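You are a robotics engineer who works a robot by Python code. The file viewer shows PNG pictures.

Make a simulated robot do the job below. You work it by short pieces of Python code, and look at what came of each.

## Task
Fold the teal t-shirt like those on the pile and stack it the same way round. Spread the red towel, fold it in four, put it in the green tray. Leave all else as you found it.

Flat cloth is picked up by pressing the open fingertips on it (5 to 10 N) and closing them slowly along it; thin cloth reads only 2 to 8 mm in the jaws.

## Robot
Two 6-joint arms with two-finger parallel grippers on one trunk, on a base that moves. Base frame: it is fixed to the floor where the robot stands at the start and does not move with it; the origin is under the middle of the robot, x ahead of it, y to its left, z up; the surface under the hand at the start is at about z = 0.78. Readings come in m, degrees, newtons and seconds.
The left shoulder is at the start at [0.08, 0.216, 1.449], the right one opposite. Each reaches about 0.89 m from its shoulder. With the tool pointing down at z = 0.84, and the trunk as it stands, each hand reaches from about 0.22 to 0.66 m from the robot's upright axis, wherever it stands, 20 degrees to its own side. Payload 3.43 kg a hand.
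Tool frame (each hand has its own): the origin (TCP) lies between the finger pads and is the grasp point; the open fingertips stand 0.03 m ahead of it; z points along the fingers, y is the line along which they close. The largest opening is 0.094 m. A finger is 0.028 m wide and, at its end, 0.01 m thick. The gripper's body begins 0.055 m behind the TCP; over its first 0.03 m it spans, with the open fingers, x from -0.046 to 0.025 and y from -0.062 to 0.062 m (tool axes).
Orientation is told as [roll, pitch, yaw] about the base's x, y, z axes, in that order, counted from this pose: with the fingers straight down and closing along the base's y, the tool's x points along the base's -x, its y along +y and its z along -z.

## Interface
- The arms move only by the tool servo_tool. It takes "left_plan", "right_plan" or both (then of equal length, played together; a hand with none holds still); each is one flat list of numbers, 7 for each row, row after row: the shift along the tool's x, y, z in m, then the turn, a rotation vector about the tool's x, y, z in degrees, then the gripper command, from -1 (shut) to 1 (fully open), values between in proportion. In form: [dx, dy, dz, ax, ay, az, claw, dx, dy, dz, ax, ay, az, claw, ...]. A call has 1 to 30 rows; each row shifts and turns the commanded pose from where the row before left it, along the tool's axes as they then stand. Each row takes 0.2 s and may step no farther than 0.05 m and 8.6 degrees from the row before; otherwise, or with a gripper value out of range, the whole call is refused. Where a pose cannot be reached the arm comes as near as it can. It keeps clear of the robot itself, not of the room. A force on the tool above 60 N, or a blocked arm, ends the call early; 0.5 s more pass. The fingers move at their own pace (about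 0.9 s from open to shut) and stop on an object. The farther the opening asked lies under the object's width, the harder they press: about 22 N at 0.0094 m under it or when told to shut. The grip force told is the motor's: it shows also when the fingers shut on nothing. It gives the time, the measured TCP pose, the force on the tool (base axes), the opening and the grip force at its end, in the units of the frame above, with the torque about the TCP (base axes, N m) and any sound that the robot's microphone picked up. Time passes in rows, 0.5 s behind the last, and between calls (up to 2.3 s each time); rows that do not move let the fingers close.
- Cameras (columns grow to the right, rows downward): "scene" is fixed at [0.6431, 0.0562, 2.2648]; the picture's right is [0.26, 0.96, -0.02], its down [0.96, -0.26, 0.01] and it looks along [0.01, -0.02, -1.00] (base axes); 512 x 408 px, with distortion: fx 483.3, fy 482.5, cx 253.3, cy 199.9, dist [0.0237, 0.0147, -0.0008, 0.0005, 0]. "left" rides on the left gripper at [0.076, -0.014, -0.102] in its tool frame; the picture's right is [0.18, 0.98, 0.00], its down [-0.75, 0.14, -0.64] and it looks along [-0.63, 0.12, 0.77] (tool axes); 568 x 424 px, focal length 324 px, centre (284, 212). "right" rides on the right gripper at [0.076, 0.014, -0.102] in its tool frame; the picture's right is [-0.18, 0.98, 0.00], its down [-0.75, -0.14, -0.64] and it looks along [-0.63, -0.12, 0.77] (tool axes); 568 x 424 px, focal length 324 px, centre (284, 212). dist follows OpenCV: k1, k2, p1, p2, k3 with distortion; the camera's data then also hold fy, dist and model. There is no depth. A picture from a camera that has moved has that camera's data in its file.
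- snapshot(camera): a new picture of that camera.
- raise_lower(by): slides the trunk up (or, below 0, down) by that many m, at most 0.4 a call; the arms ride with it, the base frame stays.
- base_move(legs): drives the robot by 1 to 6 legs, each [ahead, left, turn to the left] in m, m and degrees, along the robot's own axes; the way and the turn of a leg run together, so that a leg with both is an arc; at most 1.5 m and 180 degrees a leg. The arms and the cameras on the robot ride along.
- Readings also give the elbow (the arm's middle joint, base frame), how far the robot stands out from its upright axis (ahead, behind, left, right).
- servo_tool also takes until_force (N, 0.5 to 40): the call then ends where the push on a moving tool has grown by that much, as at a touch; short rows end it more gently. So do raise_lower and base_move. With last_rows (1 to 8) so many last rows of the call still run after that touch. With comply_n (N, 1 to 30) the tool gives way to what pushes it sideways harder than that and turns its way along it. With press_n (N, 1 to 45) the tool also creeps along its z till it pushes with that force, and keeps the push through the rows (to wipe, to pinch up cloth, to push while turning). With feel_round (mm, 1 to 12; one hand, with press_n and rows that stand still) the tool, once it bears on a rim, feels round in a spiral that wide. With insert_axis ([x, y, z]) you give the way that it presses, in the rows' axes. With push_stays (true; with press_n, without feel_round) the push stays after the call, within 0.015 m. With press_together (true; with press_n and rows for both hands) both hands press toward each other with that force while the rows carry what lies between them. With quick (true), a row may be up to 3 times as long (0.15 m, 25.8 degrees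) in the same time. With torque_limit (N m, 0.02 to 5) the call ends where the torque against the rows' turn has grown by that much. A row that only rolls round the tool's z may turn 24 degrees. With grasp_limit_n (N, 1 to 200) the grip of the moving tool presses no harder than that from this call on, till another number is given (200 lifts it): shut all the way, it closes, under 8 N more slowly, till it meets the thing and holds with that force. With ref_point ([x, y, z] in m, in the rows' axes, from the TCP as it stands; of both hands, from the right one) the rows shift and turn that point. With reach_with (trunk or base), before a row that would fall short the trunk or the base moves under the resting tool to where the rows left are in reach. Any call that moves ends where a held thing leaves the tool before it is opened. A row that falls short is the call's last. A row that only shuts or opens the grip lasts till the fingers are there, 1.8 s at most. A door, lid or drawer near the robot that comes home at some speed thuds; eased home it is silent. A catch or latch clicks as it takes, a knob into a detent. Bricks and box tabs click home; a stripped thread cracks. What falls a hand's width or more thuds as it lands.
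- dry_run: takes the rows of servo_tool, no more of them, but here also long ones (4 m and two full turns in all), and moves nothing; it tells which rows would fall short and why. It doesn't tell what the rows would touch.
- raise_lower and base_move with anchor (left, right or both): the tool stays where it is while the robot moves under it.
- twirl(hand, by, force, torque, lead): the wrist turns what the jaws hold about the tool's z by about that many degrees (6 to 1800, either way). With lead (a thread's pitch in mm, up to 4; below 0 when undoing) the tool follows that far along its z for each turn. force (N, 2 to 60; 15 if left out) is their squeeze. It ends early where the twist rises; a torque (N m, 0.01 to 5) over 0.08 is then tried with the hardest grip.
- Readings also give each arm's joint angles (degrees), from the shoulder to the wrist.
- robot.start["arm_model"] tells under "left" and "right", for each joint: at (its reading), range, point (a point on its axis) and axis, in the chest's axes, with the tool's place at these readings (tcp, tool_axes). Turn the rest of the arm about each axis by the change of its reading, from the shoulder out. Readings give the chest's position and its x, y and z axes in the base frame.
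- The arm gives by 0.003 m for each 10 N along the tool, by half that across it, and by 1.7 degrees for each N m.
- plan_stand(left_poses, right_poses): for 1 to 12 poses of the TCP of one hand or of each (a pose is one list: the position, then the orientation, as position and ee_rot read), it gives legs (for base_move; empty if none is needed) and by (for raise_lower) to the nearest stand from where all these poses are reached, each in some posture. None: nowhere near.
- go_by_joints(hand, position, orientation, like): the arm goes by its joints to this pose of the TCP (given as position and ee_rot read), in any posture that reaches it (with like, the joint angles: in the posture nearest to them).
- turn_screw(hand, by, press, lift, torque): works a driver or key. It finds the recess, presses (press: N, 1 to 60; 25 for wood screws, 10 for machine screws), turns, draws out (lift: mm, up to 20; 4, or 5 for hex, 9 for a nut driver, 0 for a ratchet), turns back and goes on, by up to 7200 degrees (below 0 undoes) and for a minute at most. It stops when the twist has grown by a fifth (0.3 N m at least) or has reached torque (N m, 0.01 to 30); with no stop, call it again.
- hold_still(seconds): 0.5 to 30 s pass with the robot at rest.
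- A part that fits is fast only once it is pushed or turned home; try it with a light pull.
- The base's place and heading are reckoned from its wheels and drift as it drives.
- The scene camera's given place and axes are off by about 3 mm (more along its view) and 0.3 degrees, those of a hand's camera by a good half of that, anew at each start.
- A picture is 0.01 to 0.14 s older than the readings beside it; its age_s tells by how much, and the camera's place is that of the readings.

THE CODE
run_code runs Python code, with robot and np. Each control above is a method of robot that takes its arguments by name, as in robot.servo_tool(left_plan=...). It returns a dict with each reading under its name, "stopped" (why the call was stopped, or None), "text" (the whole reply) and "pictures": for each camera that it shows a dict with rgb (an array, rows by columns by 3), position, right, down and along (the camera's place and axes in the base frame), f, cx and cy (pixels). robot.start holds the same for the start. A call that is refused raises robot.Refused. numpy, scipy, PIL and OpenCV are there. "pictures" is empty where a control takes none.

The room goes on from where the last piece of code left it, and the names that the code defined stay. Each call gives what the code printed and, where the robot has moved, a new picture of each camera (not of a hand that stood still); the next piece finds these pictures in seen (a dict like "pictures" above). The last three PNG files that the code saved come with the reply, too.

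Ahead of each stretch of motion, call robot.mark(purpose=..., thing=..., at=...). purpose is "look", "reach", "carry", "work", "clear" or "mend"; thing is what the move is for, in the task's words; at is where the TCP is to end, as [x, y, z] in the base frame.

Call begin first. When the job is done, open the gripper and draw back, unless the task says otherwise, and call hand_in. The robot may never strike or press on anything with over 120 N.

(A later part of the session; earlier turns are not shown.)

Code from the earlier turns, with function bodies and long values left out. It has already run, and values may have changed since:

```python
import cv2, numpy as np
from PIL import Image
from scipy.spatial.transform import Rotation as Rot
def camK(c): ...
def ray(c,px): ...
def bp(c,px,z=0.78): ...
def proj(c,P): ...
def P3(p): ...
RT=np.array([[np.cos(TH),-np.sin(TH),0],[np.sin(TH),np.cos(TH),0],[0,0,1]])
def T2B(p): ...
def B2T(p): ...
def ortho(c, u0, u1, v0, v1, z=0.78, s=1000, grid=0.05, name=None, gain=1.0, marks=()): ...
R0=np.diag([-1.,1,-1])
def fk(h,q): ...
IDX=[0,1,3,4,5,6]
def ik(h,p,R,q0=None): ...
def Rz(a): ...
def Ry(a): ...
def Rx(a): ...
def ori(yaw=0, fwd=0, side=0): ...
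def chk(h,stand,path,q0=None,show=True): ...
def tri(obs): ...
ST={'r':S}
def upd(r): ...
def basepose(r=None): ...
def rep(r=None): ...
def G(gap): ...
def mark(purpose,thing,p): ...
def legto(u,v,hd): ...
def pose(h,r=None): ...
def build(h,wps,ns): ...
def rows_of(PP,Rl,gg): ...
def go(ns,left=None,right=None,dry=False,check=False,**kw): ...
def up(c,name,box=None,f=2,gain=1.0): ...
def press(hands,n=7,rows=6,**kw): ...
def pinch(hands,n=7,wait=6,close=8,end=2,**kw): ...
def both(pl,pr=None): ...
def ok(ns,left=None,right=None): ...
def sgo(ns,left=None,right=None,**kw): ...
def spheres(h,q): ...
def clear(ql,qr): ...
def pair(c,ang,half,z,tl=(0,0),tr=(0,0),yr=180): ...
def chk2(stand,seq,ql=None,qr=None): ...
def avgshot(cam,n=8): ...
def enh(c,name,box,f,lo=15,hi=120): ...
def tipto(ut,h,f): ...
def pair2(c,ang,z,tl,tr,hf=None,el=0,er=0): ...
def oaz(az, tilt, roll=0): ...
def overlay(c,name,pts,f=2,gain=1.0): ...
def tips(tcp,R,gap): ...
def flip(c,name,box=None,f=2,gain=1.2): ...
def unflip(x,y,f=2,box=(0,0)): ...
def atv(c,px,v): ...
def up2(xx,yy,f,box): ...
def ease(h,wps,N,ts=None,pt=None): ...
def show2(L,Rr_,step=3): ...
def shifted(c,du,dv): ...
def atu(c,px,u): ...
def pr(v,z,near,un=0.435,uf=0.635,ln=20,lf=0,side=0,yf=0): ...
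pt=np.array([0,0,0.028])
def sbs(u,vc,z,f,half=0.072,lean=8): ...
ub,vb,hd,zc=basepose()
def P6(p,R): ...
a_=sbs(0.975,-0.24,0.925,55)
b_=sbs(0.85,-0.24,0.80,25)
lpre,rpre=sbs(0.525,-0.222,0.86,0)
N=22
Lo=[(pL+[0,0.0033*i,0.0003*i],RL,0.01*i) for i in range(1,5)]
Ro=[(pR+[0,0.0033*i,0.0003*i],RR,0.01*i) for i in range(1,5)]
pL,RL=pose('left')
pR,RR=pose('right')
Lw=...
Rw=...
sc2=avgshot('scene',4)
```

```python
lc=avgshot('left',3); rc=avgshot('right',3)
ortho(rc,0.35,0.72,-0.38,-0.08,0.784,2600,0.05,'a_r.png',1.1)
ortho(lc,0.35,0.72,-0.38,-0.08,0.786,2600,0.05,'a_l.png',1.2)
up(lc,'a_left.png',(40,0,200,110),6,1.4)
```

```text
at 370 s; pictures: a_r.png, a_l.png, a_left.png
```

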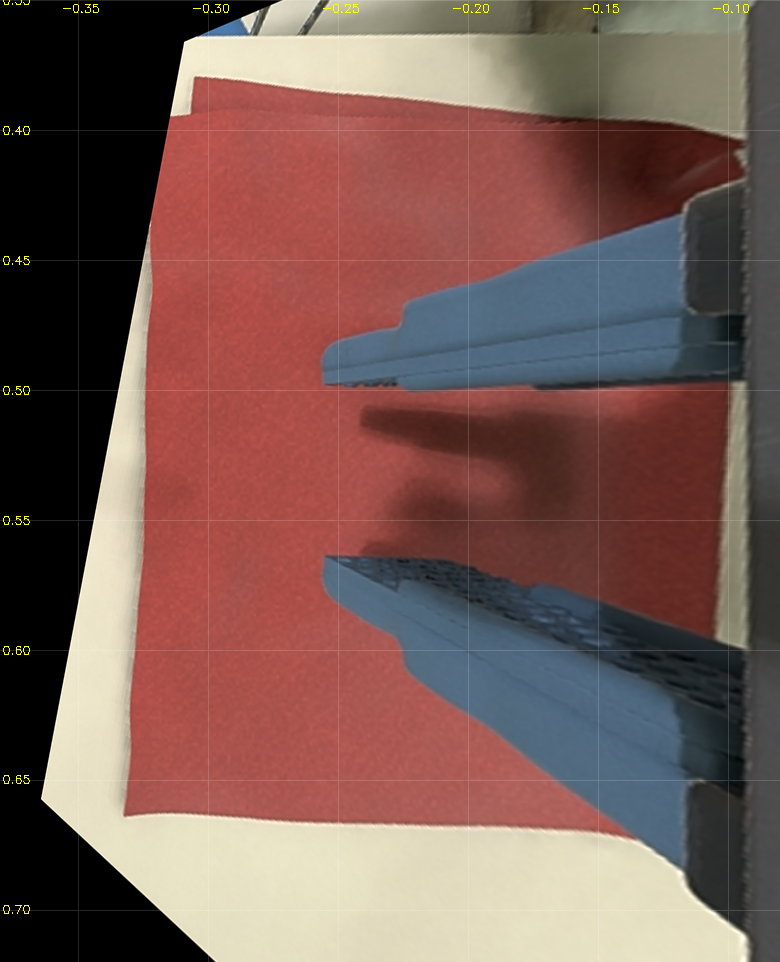

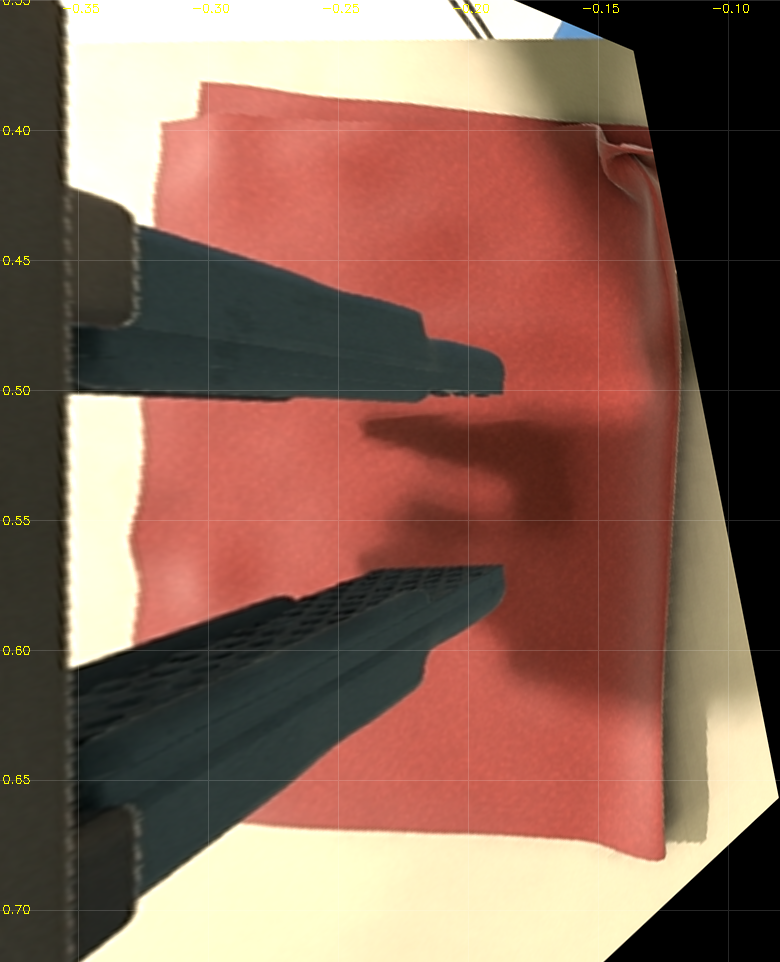

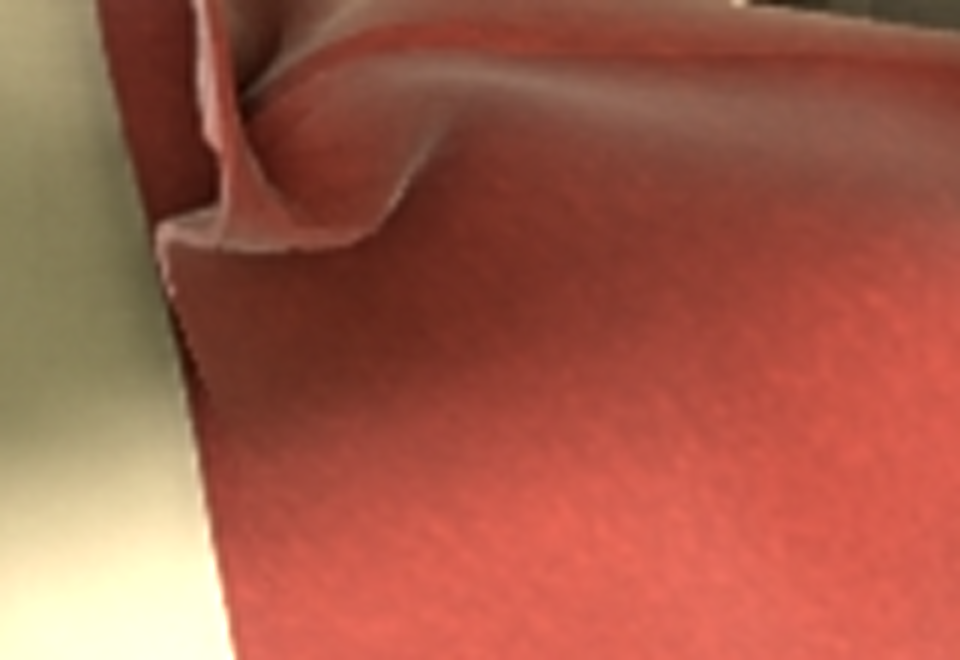

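```python
def sbs2(u,vc,z,f,ang=0,half=0.0727,lean=8):
    (pl,Rl),(pr_,Rr)=sbs(0,0,z,f,half,lean); c=np.array([u,vc,0]); Z=Rz(ang)
    return (c+Z@pl,Z@Rl),(c+Z@pr_,Z@Rr)
l_,r_=sbs2(0.529,-0.2155,0.797,0,-4.3)
mark('reach','red towel',l_[0]-[0,0,0.01])
sgo([5],left=[(*l_,0.04)],right=[(*r_,0.04)])
pinch(['left','right'],n=7,wait=6,close=7,end=1)
sc2=avgshot('scene',4); ortho(sc2,0.33,0.73,-0.45,-0.0,0.785,2200,0.05,'a_ortho.png',1.3)
```

```text
t 371.7 stopped None base [ 0.044 -0.242 -0.23   1.416]
  left [ 0.5345 -0.1393  0.8249] ypr [-94.4  -8.1  -0.2] F [ 0.7 -0.   0.8] gap 0.0396 gf 0.1 q [-12  11   0  79   8 -89 -82]
  right [ 0.5235 -0.2923  0.8244] ypr [85.7 -7.9 -0.3] F [1.  0.5 1.7] gap 0.04 gf 0.0 q [-19  10   0  79   7 -86 -67]
  | left joints allow a turn about the tool's z of: [90.0, -250.0]
  | right joints allow a turn about the tool's z of: [240.0, -100.0]
t 378.3 stopped None base [ 0.044 -0.242 -0.23   1.416]
  left [ 0.5352 -0.1413  0.8133] ypr [-94.2  -7.9   0.1] F [ 0.3 -1.2  8.4] gap 0.0022 gf 19.5 q [-12  11   0  76   8 -86 -82]
  right [ 0.5234 -0.2906  0.8139] ypr [85.6 -7.8 -0.3] F [0.3 0.8 5.2] gap 0.0 gf 17.3 q [-19  11   0  76   7 -84 -67]
  | left joints allow a turn about the tool's z of: [90.0, -250.0]
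  | right joints allow a turn about the tool's z of: [240.0, -100.0]
at 378 s; pictures: scene, right, left, a_ortho.png
```

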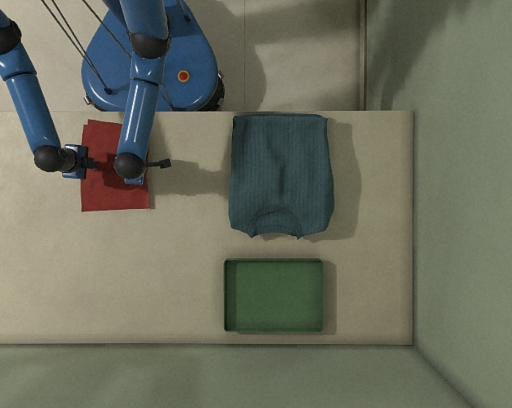

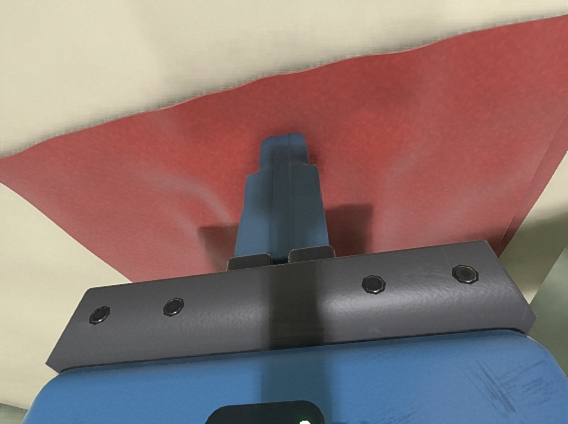

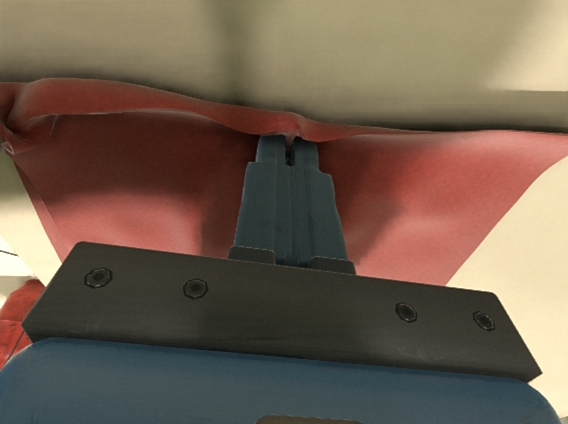

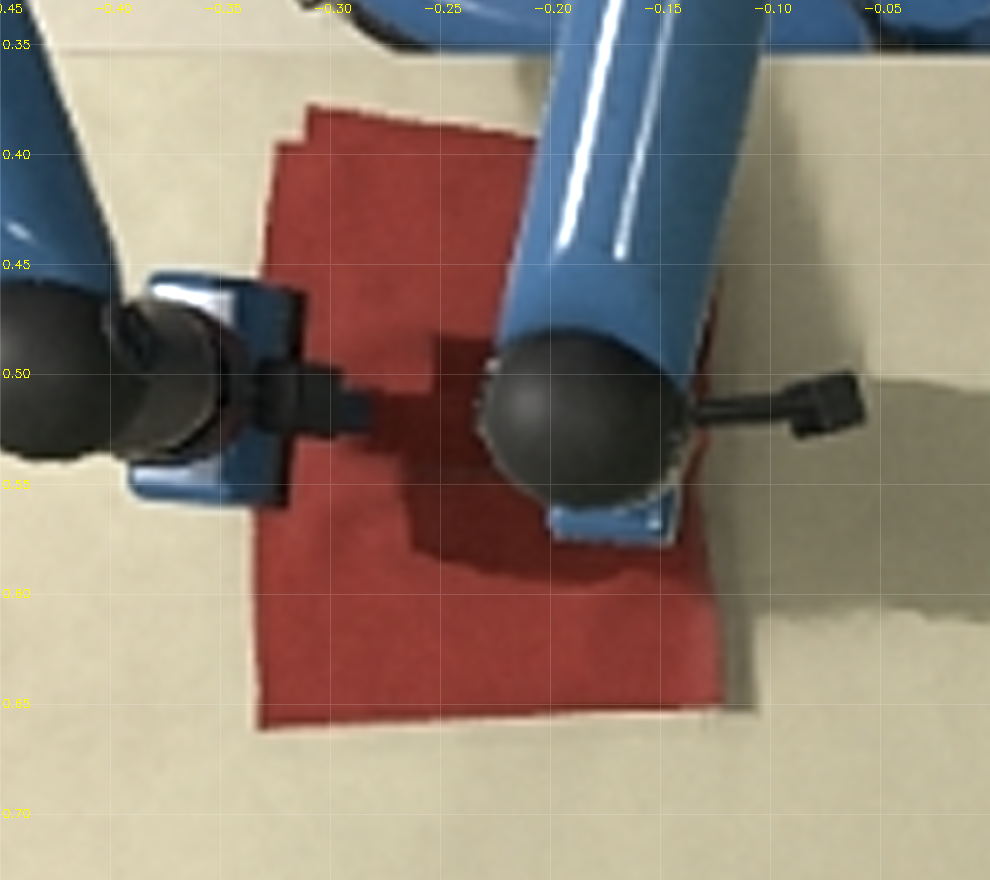

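```python
lc=avgshot('left',6); rc=avgshot('right',4)
im=lc['rgb'][85:190,220:360].astype(np.float32)
im=255*(cv2.resize(im,None,fx=8,fy=8,interpolation=cv2.INTER_CUBIC).clip(0,255)/200).clip(0,1)**0.6
Image.fromarray(im.astype(np.uint8)).save('a_left.png')
up(rc,'a_right.png',(200,60,370,190),6,1.3)
print(ST['r']['text'])
```

```text
time: 378.3
left_position: [0.4796, -0.2764, 0.8133]
left_ee_rot: [0.1, -7.9, -109.4]
left_force: [0.0, -1.2, 8.4]
left_mean force: [-0.39, -0.18, 5.83]
left_wrist_torque: [0.16, -0.07, 0.09]
left_finger_gap: 0.0022
left_grip_force: 19.5
left_joint angles: [-11.9, 11.2, 0.0, 76.0, 7.9, -86.1, -82.3]
left_elbow: [0.21, -0.104, 1.068]
right_position: [0.4291, -0.4174, 0.8139]
right_ee_rot: [-0.3, -7.8, 70.4]
right_force: [0.5, 0.7, 5.2]
right_mean force: [0.77, 0.11, 5.15]
right_wrist_torque: [-0.12, 0.16, 0.2]
right_finger_gap: 0.0
right_grip_force: 17.3
right_joint angles: [-19.2, 11.0, 0.0, 76.5, 7.1, -84.2, -67.2]
right_elbow: [0.105, -0.464, 1.068]
left joints allow a turn about the tool's z of: [90.0, -250.0]
right joints allow a turn about the tool's z of: [240.0, -100.0]
trunk travel left (down, up): [-0.748, 0.092]
robot x, y, heading: [-0.021, -0.2449, -15.4]
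stands out: [0.54, 0.36, 0.37, 0.36]
chest position: [-0.0209, -0.2411, 1.4165]
chest axes: [[0.9635, -0.2678, 0.0011], [0.2678, 0.9635, 0.0001], [-0.0011, 0.0002, 1.0]]
at 378 s; pictures: a_left.png, a_right.png
```

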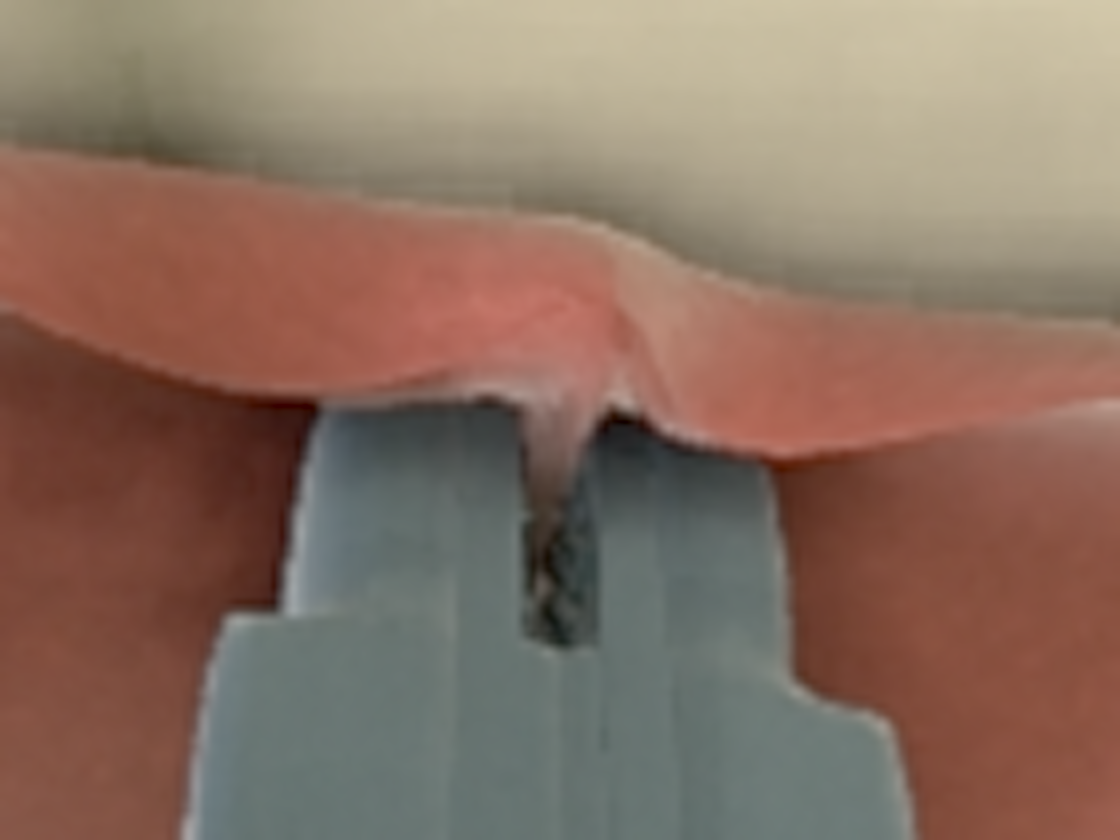

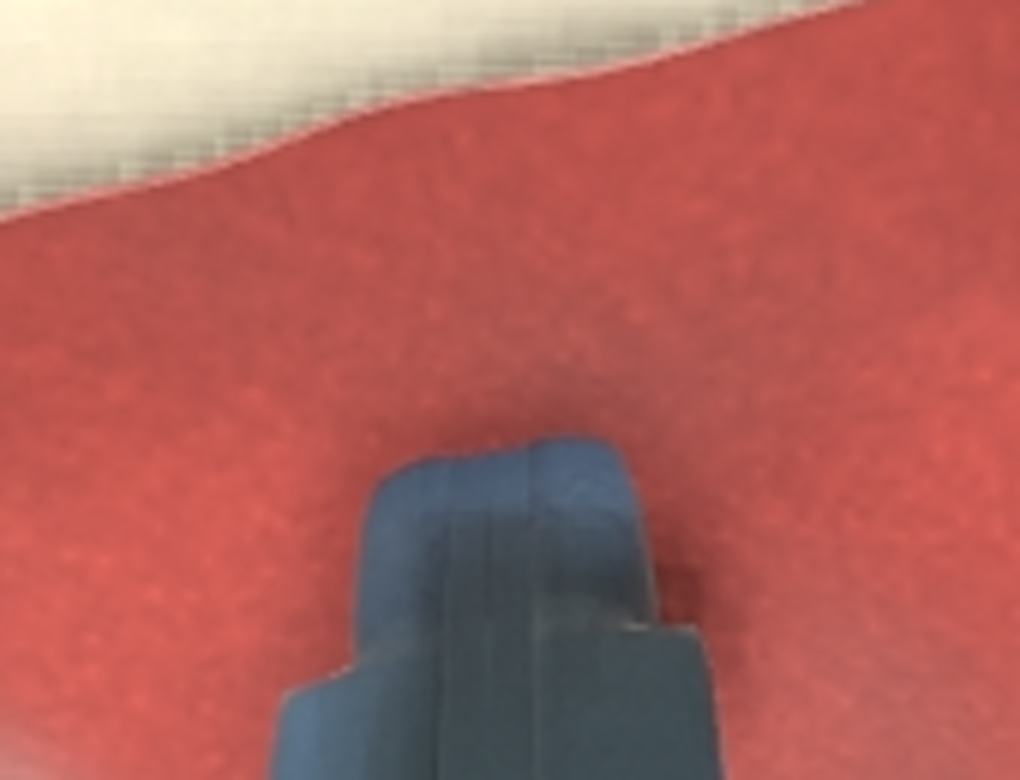

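```python
pR,RR=pose('right')
mark('mend','red towel',pR)
sgo([2,4],right=[(pR+[0.001,0,0.007],RR,0.0),(pR+[0.0025,0,0.007],RR,0.042)])
press(['right'],n=9,rows=7)
```

```text
t 380.3 stopped None base [ 0.044 -0.242 -0.23   1.416]
  left [ 0.5353 -0.1413  0.8132] ypr [-94.2  -7.9   0. ] F [-0.3 -0.9  9.1] gap 0.0022 gf 19.8 q [-12  11   0  76   8 -86 -82]
  right [ 0.5258 -0.2905  0.8187] ypr [85.6 -7.8 -0.3] F [-0.2  0.5  0.1] gap 0.0424 gf 0.0 q [-19  11   0  77   7 -85 -67]
  | right joints allow a turn about the tool's z of: [240.0, -100.0]
t 381.9 stopped None base [ 0.044 -0.242 -0.23   1.416]
  left [ 0.5351 -0.1414  0.8133] ypr [-94.2  -7.9   0.1] F [ 0.6 -0.9  8.2] gap 0.0022 gf 19.7 q [-12  11   0  76   8 -86 -82]
  right [ 0.5265 -0.2895  0.8139] ypr [85.6 -7.7 -0.3] F [-0.1  0.1  6.9] gap 0.0425 gf 0.2 q [-19  12   0  76   7 -84 -67]
  | right joints allow a turn about the tool's z of: [240.0, -100.0]
at 382 s; pictures: scene, right
```

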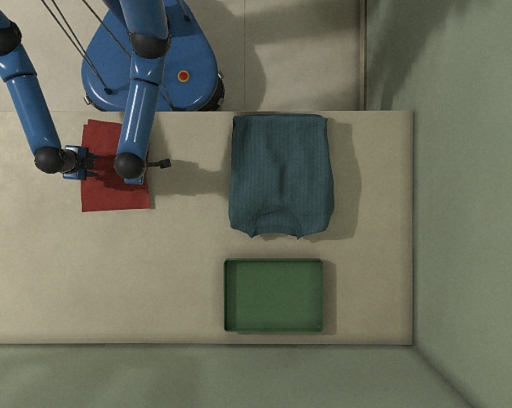

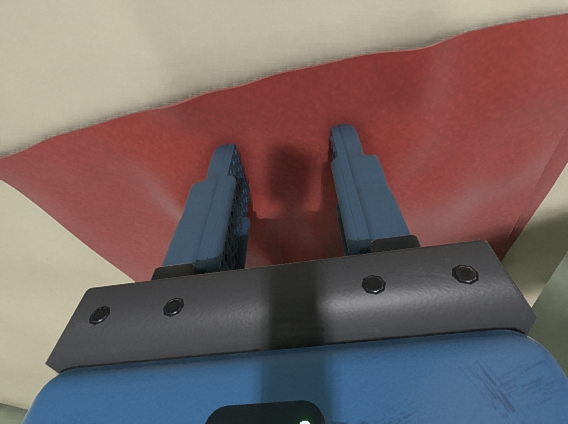

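```python
pinch(['right'],n=9,wait=3,close=10,end=1)
sc2=avgshot('scene',4); ortho(sc2,0.33,0.73,-0.45,-0.0,0.785,2200,0.05,'a_ortho.png',1.3)
```

```text
t 387.3 stopped None base [ 0.044 -0.242 -0.23   1.416]
  left [ 0.5351 -0.1414  0.8133] ypr [-94.2  -7.9   0.1] F [ 0.6 -0.9  7.9] gap 0.0022 gf 19.9 q [-12  11   0  76   8 -86 -82]
  right [ 0.5281 -0.289   0.814 ] ypr [85.5 -7.9 -0.3] F [1.3 0.2 9.5] gap 0.003 gf 22.0 q [-19  12   0  75   7 -84 -67]
  | right joints allow a turn about the tool's z of: [240.0, -100.0]
at 387 s; pictures: scene, right, a_ortho.png
```

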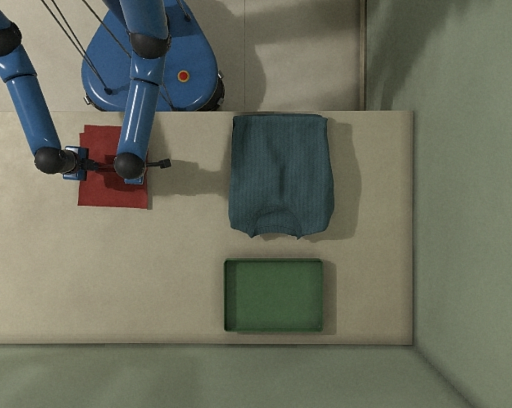

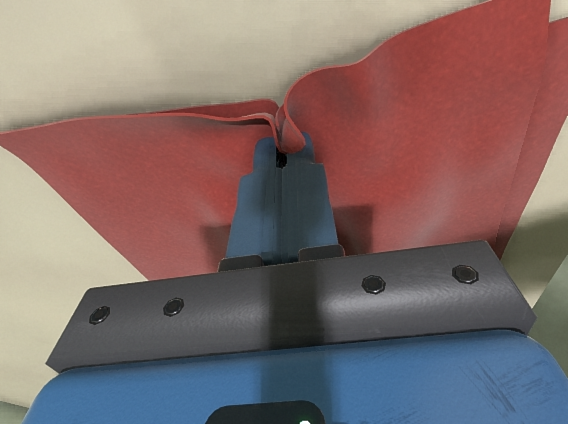

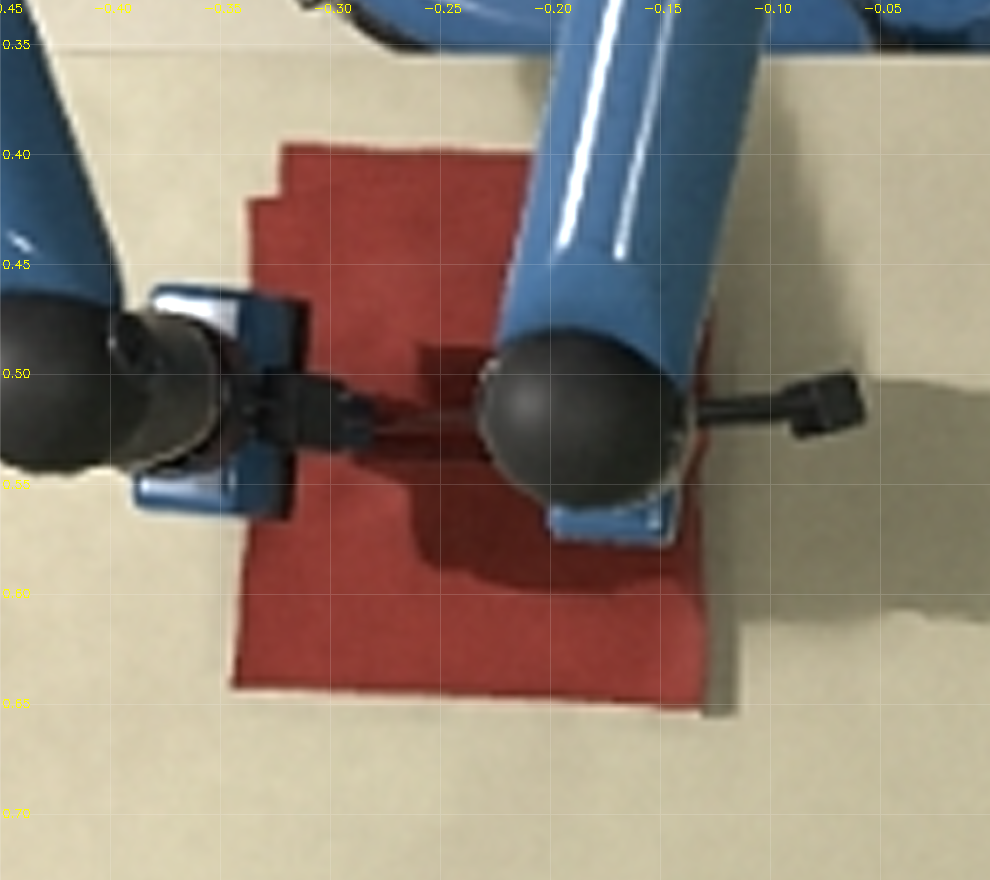

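```python
pL,RL=pose('left'); pR,RR=pose('right'); a=pL+RL@pt; b=pR+RR@pt; HALF=np.linalg.norm(a-b)/2+0.0005; print(a,b,HALF)
VC=(a[1]+b[1])/2
def both_path(wps,N,ts):
    W=[sbs2(u,vc,z,f,ang,HALF) for u,vc,z,f,ang in wps]
    def tip(w): return (w[0]+0.028*w[1][:,2],w[1])
    return ease('left',[tip(w[0]) for w in W],N,ts,pt),ease('right',[tip(w[1]) for w in W],N,ts,pt)
N=10
Lw,Rw=both_path([(0.54,VC,0.85,0,-3),(0.585,VC,0.935,6,0)],N,[0.4,1])
mark('work','red towel',Lw[-1][0])
sgo([1]*N,left=Lw,right=Rw)
```

```text
[ 0.53491163 -0.14522913  0.78556578] [ 0.52857163 -0.28514383  0.78626612] 0.07053000693198623
t 390.3 stopped None base [ 0.044 -0.242 -0.23   1.416]
  left [ 0.582  -0.1412  0.9582] ypr [-90.7  -7.8   5.9] F [-0.5 -1.4 -2.5] gap 0.0022 gf 19.5 q [ -11   16    0   96    7 -104  -77]
  right [ 0.5808 -0.2903  0.958 ] ypr [91.2 -8.3 -5.8] F [ 1.2  0.8 -0.6] gap 0.003 gf 21.9 q [ -17   18    0   93    6 -103  -72]
  | left joints allow a turn about the tool's z of: [90.0, -240.0]
  | right joints allow a turn about the tool's z of: [240.0, -100.0]
at 390 s; pictures: scene, right, left
```

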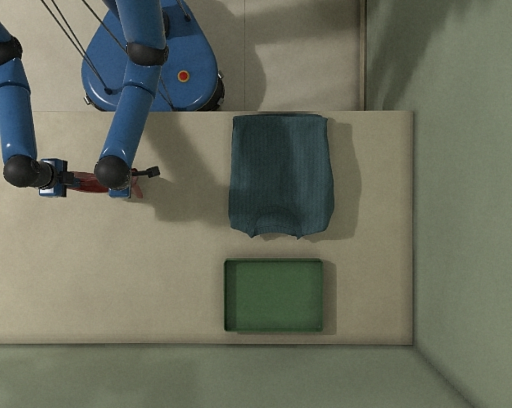

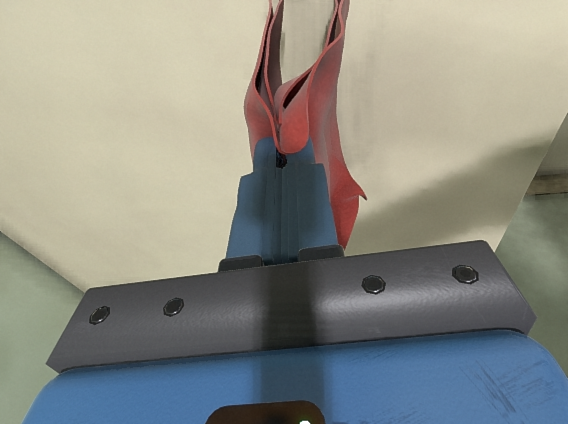

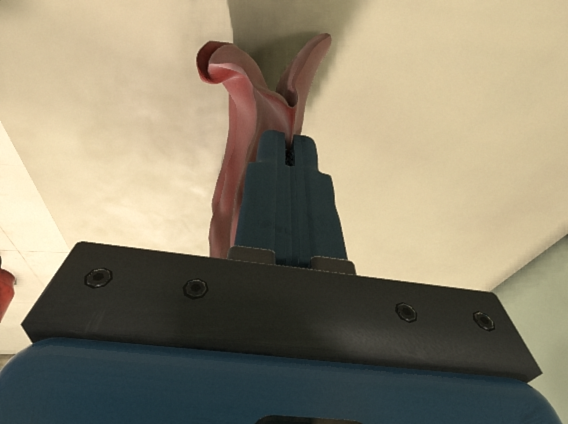

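```python
lc=avgshot('left',2); rc=avgshot('right',2); sc2=avgshot('scene',3)
X,e=tri([(lc,(205,52)),(rc,(364,198))]); print(B2T(X),e)
for z in (0.80,0.815,0.83):
    print(z,B2T(bp(lc,[(205,45),(200,75),(330,35),(212,250)],z)).round(3).tolist())
up(sc2,'a_scene.png',(40,140,180,230),7,1.5)
up(lc,'a_left.png',(150,0,400,270),4,1.3)
```

```text
[ 0.53880395 -0.14778085  0.82866761] [np.float64(4.2), np.float64(2.8)]
0.8 [[0.539, -0.155, 0.8], [0.535, -0.178, 0.8], [0.627, -0.134, 0.8], [0.55, -0.412, 0.8]]
0.815 [[0.54, -0.149, 0.815], [0.537, -0.17, 0.815], [0.623, -0.129, 0.815], [0.55, -0.391, 0.815]]
0.83 [[0.541, -0.143, 0.83], [0.538, -0.163, 0.83], [0.619, -0.124, 0.83], [0.551, -0.369, 0.83]]
at 390 s; pictures: a_scene.png, a_left.png
```

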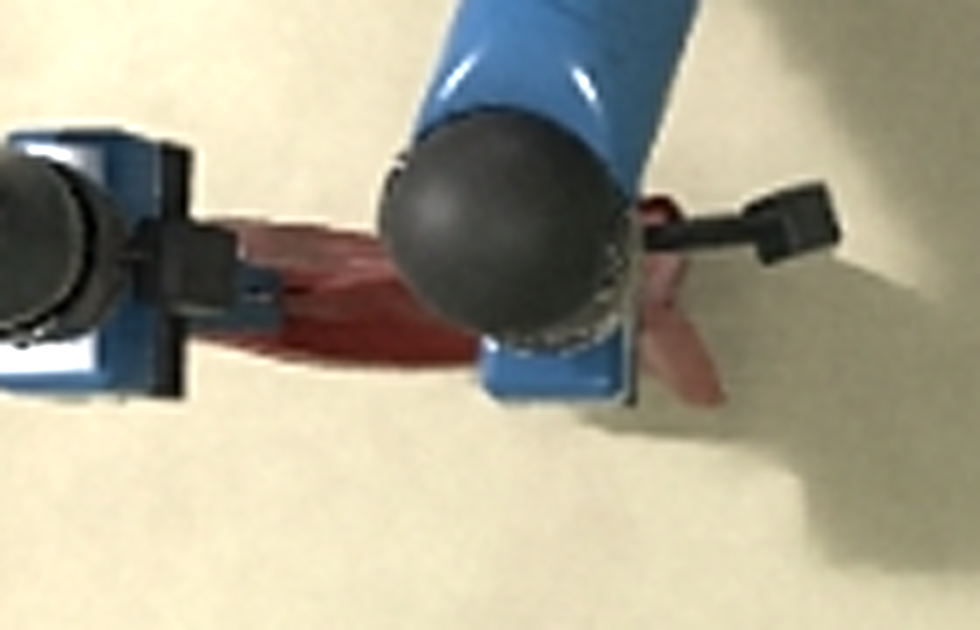

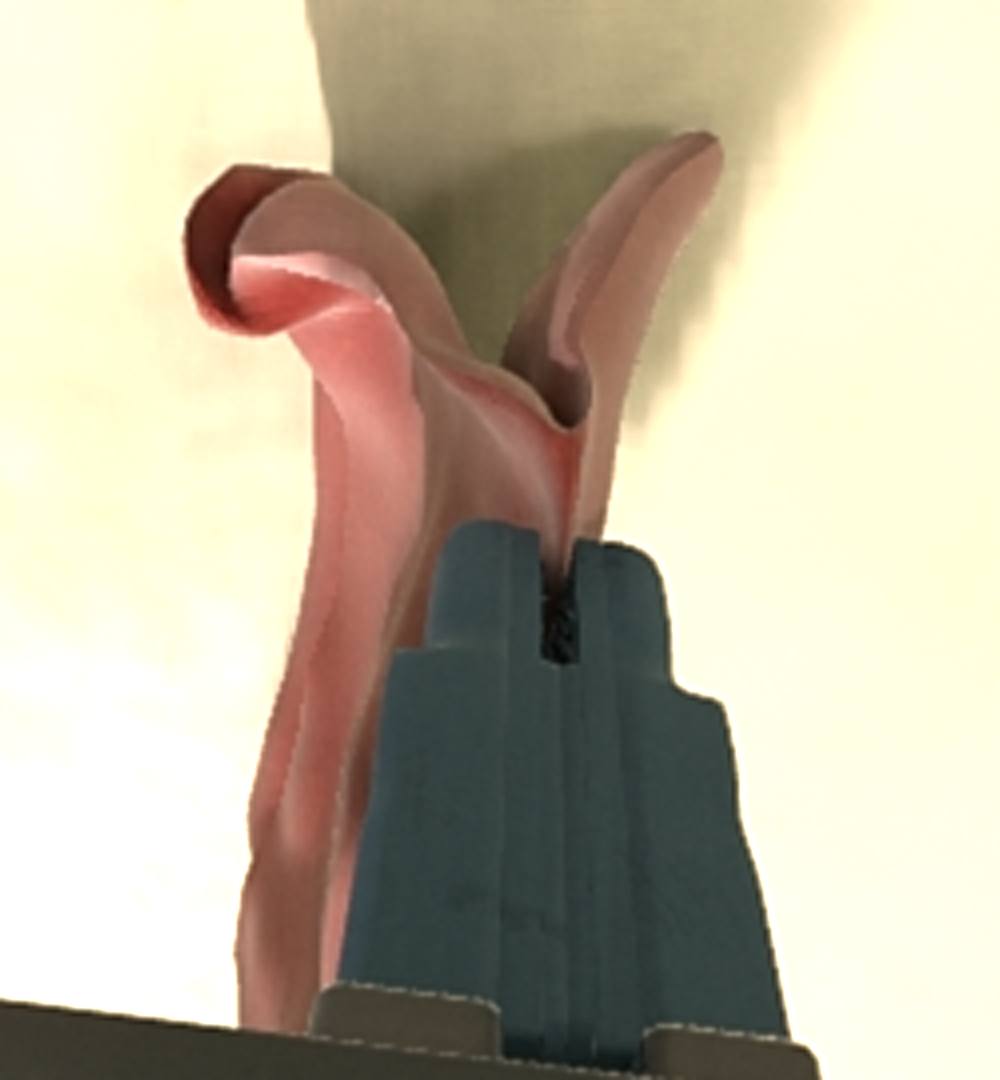

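```python
N=16
Lw,Rw=both_path([(0.583,VC,0.908,15,0),(0.53,VC,0.884,23,0),(0.478,VC,0.845,25,0),(0.432,VC,0.800,25,0)],N,[0.18,0.46,0.74,1])
show2(Lw,Rw)
mark('work','red towel',Lw[-1][0])
sgo([1]*N,left=Lw,right=Rw)
sc2=avgshot('scene',4); ortho(sc2,0.33,0.65,-0.40,-0.05,0.79,2800,0.05,'a_ortho.png',1.3)
```

```text
0 [ 0.581 -0.141  0.954] [ -11   15   96    6 -102  -77]  [ 0.58  -0.29   0.954] [ -18   17   93    6 -101  -72]  clr 0.077
3 [ 0.577 -0.141  0.938] [-12  10  99   5 -94 -78]  [ 0.577 -0.29   0.938] [-19  13  95   3 -93 -71]  clr 0.077
6 [ 0.533 -0.141  0.915] [-14  -1 107   3 -83 -77]  [ 0.533 -0.29   0.915] [-23   2 104  -1 -83 -69]  clr 0.077
9 [ 0.475 -0.141  0.878] [-18 -12 110   0 -72 -74]  [ 0.475 -0.29   0.878] [-28  -9 107  -4 -73 -64]  clr 0.077
12 [ 0.438 -0.141  0.843] [-20 -18 108  -1 -65 -71]  [ 0.438 -0.29   0.843] [-32 -14 105  -6 -66 -59]  clr 0.077
15 [ 0.42  -0.141  0.825] [-22 -20 107  -2 -61 -69]  [ 0.42  -0.29   0.825] [-34 -16 104  -7 -63 -56]  clr 0.077
15 [ 0.42  -0.141  0.825] [-22 -20 107  -2 -61 -69]  [ 0.42  -0.29   0.825] [-34 -16 104  -7 -63 -56]  clr 0.077
t 394.1 stopped None base [ 0.044 -0.242 -0.23   1.416]
  left [ 0.4197 -0.1404  0.8254] ypr [-93.5  -7.6  25.4] F [ 2.2 -0.3 -2.7] gap 0.0022 gf 19.9 q [-22 -20   0 107  -2 -60 -68]
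  right [ 0.4199 -0.2897  0.8251] ypr [ 93.2  -7.1 -25.1] F [ 0.4 -0.1  2.2] gap 0.0029 gf 22.2 q [-33 -16   0 104  -7 -63 -57]
  | left joints allow a turn about the tool's z of: [100.0, -240.0]
  | right joints allow a turn about the tool's z of: [220.0, -110.0]
at 394 s; pictures: scene, right, left, a_ortho.png
```

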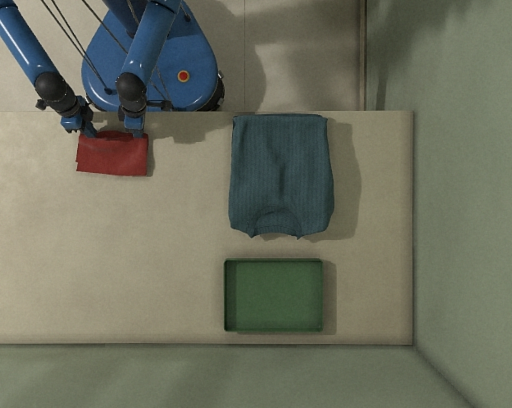

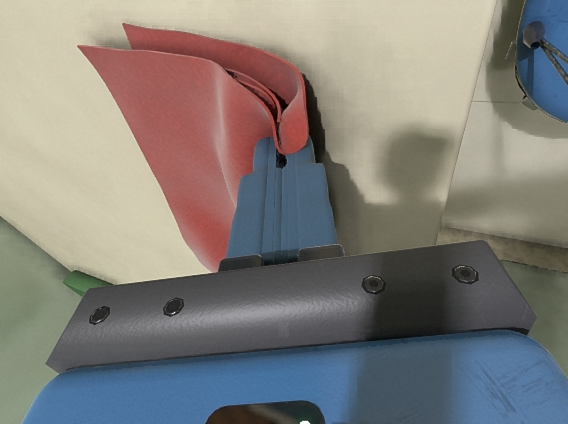

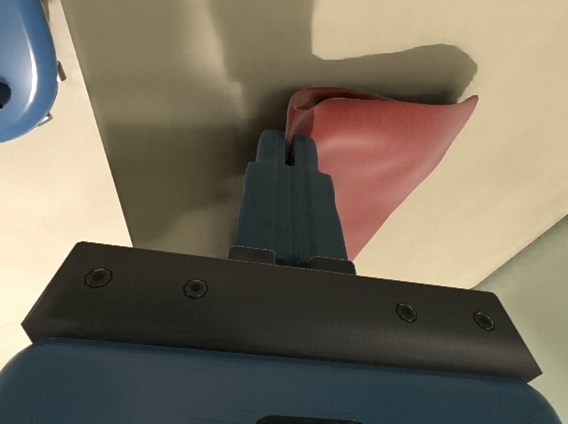

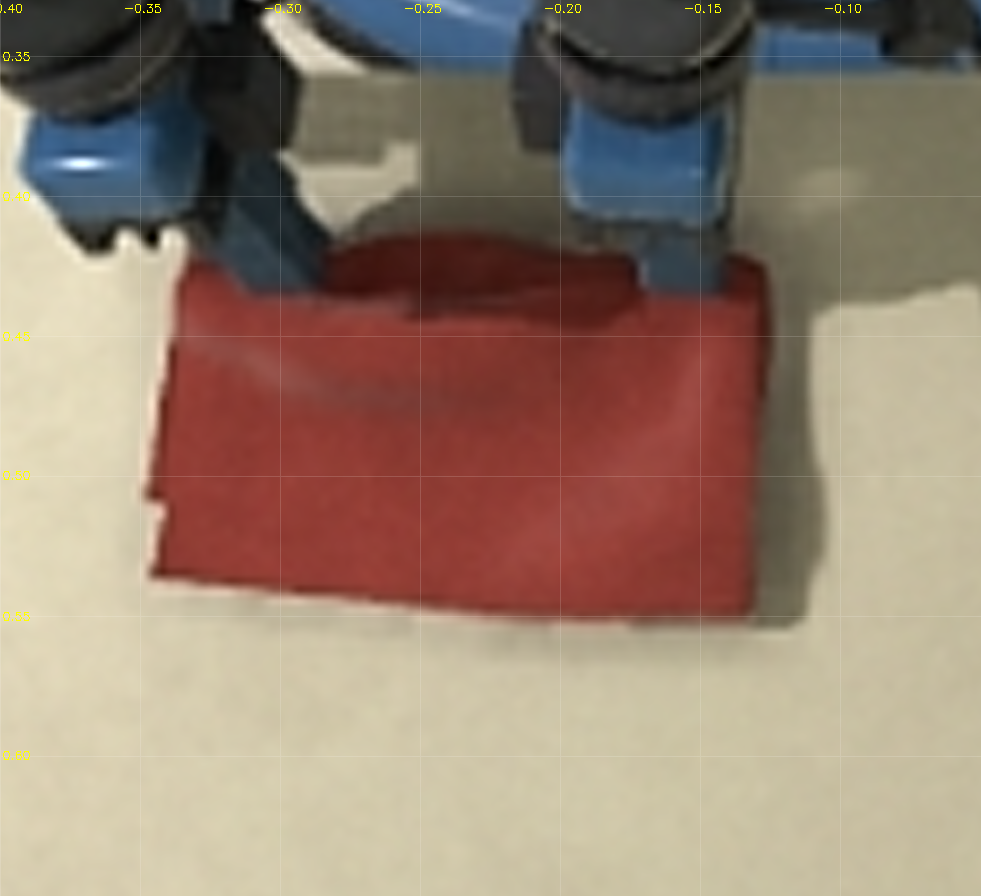

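```python
lc=avgshot('left',4); rc=avgshot('right',4)
up(lc,'a_left.png',(260,20,500,200),5,1.3)
up(rc,'a_right.png',(60,0,330,190),4,1.1)
sc4=avgshot('scene',8)
ortho(sc4,0.70,1.10,0.05,0.47,0.825,2400,0.05,'a_ortho.png',1.5)
```

```text
at 394 s; pictures: a_left.png, a_right.png, a_ortho.png
```

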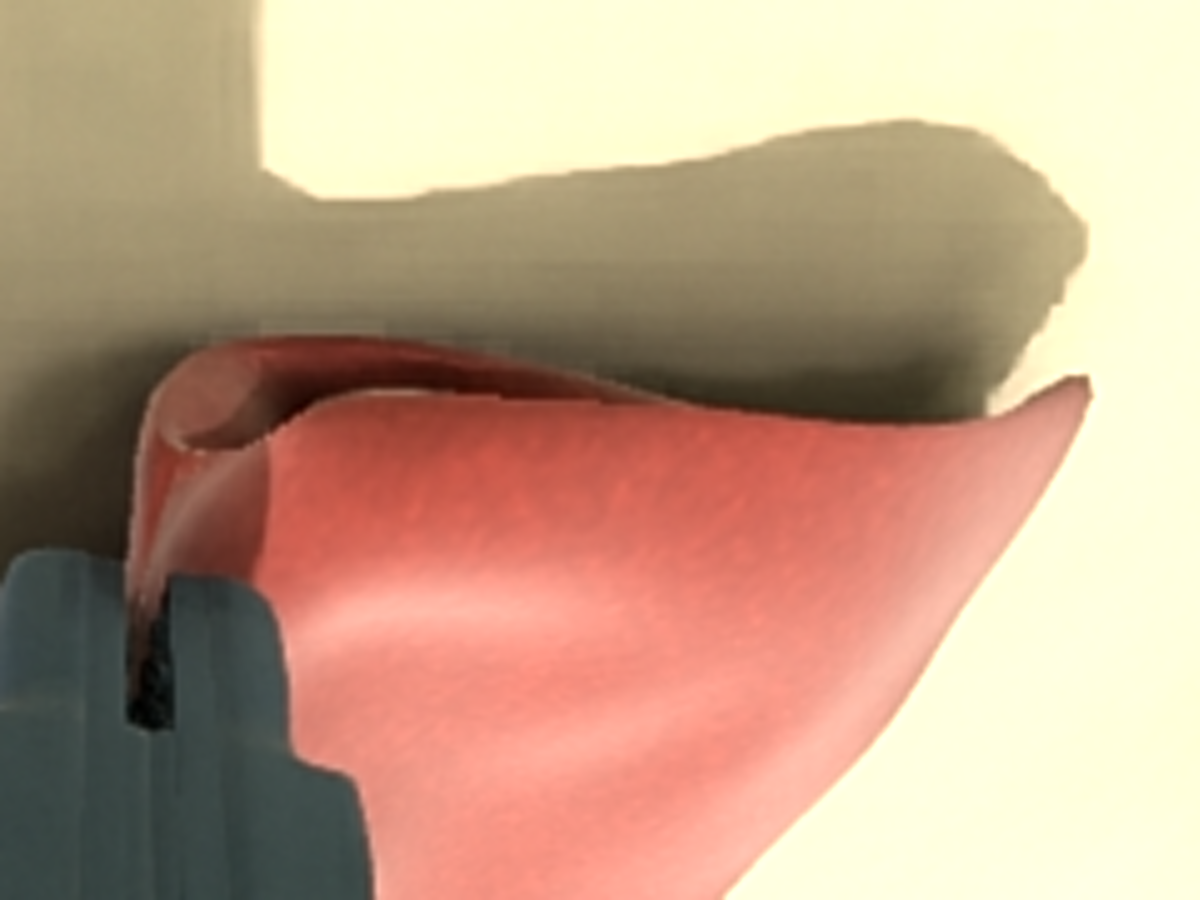

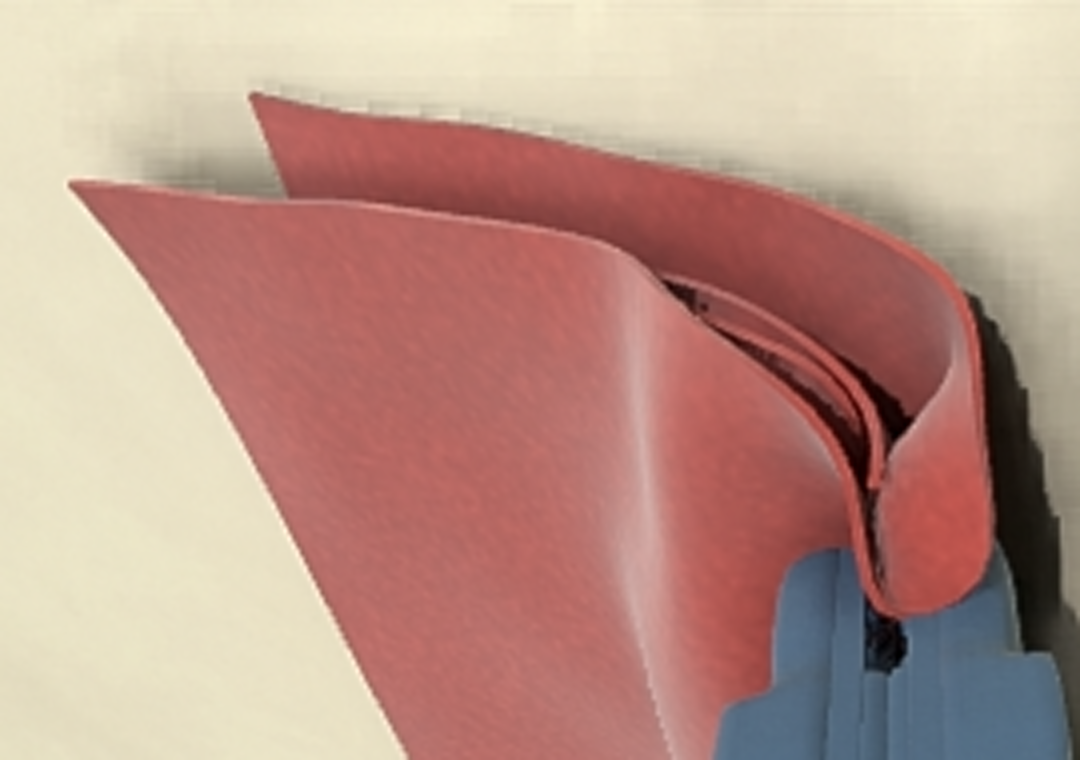

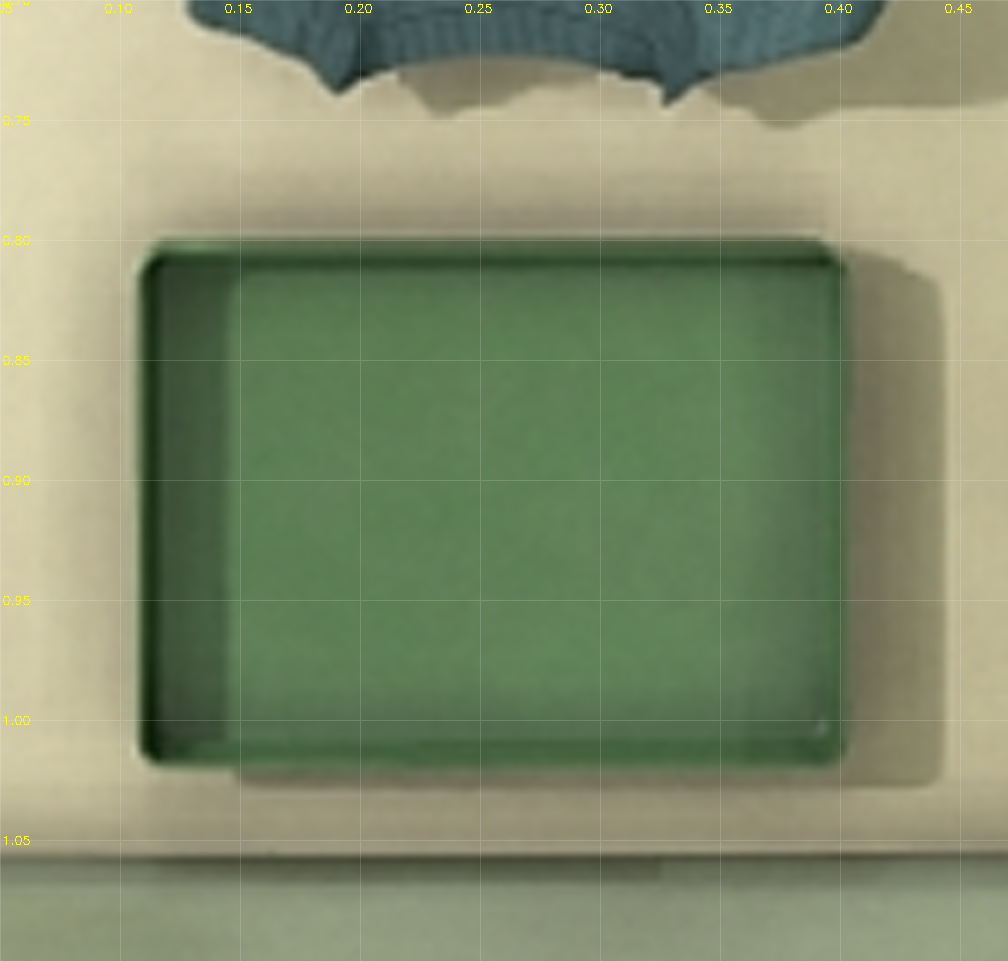

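```python
VT=0.2565+0.006
def elb(h,q,st):
    tcp,R,pts=fk(h,q); return (Rz(st[2])@pts[3]+[st[0],st[1],st[3]]).round(3)
for z_ in (1.20,1.16):
    st=(0.075,VT,0,z_); ql=qr=[-10,50,0,50,0,-60,-80]
    for u,z,f in [(0.965,0.95,55),(0.99,0.90,56),(0.93,0.872,45),(0.885,0.84,32),(0.85,0.80,22)]:
        l_,r_=sbs2(u,VT,z,f,0,HALF)
        (ql,e,a),=chk('left',st,[l_],ql,False)
        print(z_,(u,z,f),np.round(ql[IDX]).astype(int),'ERR' if e>.001 or a>.5 else '',elb('left',ql,st))
ub,vb,hd,zc=basepose()
N=26
Lw,Rw=both_path([(0.47,VC,0.875,22,0),(0.62,VC,1.02,30,0),(0.80,VC,1.14,44,0),(0.925,VC,1.195,55,0)],N,[0.14,0.46,0.78,1])
show2(Lw,Rw); print(ok([1]*N,Lw,Rw))
```

```text
1.2 (0.965, 0.95, 55) [-10  55  53  -1 -52 -84]  [0.467 0.422 1.022]
1.2 (0.99, 0.9, 56) [-10  61  30   0 -35 -84]  [0.485 0.42  1.058]
1.2 (0.93, 0.872, 45) [-10  51  52   1 -57 -83]  [0.454 0.423 1.   ]
1.2 (0.885, 0.84, 32) [-11  50  54   2 -71 -82]  [0.451 0.423 0.995]
1.2 (0.85, 0.8, 22) [-10  50  51   4 -77 -81]  [0.45  0.424 0.994]
1.16 (0.965, 0.95, 55) [-10  57  56  -1 -57 -84]  [0.474 0.42  0.994]
1.16 (0.99, 0.9, 56) [-10  61  38   0 -43 -84]  [0.484 0.421 1.015]
1.16 (0.93, 0.872, 45) [-10  52  56   1 -63 -83]  [0.459 0.422 0.968]
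1.16 (0.885, 0.84, 32) [-11  52  58   2 -77 -82]  [0.456 0.422 0.964]
1.16 (0.85, 0.8, 22) [-10  51  56   4 -83 -81]  [0.454 0.423 0.96 ]
0 [ 0.423 -0.14   0.834] [-21 -20 108  -1 -63 -70]  [ 0.424 -0.29   0.834] [-33 -15 105  -7 -65 -57]  clr 0.077
3 [ 0.439 -0.141  0.867] [-20 -17 113   0 -71 -72]  [ 0.439 -0.29   0.867] [-31 -13 109  -5 -72 -60]  clr 0.077
6 [ 0.472 -0.141  0.917] [-18 -11 117   1 -82 -74]  [ 0.472 -0.29   0.917] [-28  -8 114  -3 -82 -64]  clr 0.077
9 [ 0.536 -0.141  0.985] [-15  -1 118   1 -90 -77]  [ 0.536 -0.29   0.985] [-24   2 115  -3 -89 -69]  clr 0.077
12 [ 0.626 -0.141  1.06 ] [-12  14 112   1 -94 -80]  [ 0.626 -0.29   1.06 ] [-20  17 108  -2 -93 -74]  clr 0.077
15 [ 0.724 -0.141  1.128] [-10  29 100   1 -88 -82]  [ 0.724 -0.29   1.128] [-17  31  96  -3 -87 -77]  clr 0.077
18 [ 0.806 -0.141  1.172] [ -9  40  85   1 -78 -84]  [ 0.806 -0.29   1.172] [-15  42  82  -3 -76 -79]  clr 0.077
21 [ 0.86  -0.141  1.196] [ -8  47  73   1 -68 -85]  [ 0.86  -0.29   1.196] [-14  49  69  -3 -66 -80]  clr 0.077
24 [ 0.894 -0.141  1.208] [ -8  52  64   2 -61 -86]  [ 0.894 -0.29   1.208] [-13  54  59  -3 -59 -81]  clr 0.077
25 [ 0.902 -0.141  1.211] [ -8  53  61   2 -59 -86]  [ 0.902 -0.29   1.211] [-13  56  56  -3 -57 -81]  clr 0.077
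True
at 394 s; pictures: scene
```

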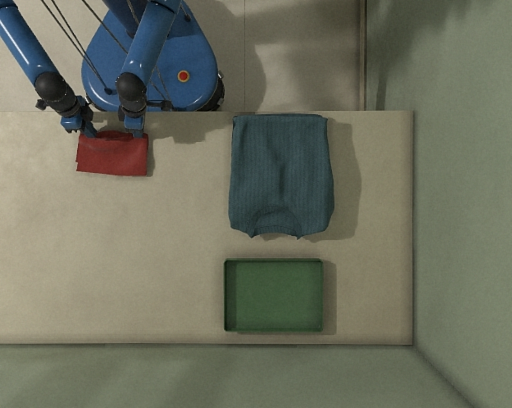

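```python
mark('carry','red towel',(0.84,0.35,0.826))
sgo([1]*N,left=Lw,right=Rw)
upd(robot.base_move(legs=[legto(0.075,0.248,0.0)])); rep()
sc2=avgshot('scene',3); ortho(sc2,0.70,1.25,0.0,0.52,0.825,1800,0.05,'a_ortho.png',1.4)
```

```text
t 399.8 stopped None base [ 0.044 -0.242 -0.23   1.416]
  left [ 0.9047 -0.1429  1.2096] ypr [-96.6  -4.2  55.2] F [ 0.4  0.6 -4.4] gap 0.0022 gf 20.4 q [ -8  54   0  60   1 -59 -86]
  right [ 0.9016 -0.2891  1.2126] ypr [ 96.7  -4.3 -55.5] F [-2.3 -0.6  1.8] gap 0.0029 gf 22.1 q [-13  55   0  57  -3 -57 -81]
  | left joints allow a turn about the tool's z of: [80.0, -250.0]
  | right joints allow a turn about the tool's z of: [250.0, -90.0]
t 403.1 stopped None base [ 0.078  0.258 -0.53   1.416]
  left [0.9402 0.3465 1.2097] ypr [-96.7  -4.3  55.1] F [ 0.8  1.  -2.9] gap 0.0022 gf 20.4 q [ -8  54   0  60   1 -59 -86]
  right [0.9371 0.2003 1.2124] ypr [ 96.5  -4.5 -55.5] F [-1.7 -0.8  0.5] gap 0.0029 gf 21.8 q [-13  55   0  57  -3 -57 -82]
at 403 s; pictures: scene, right, left, a_ortho.png
```

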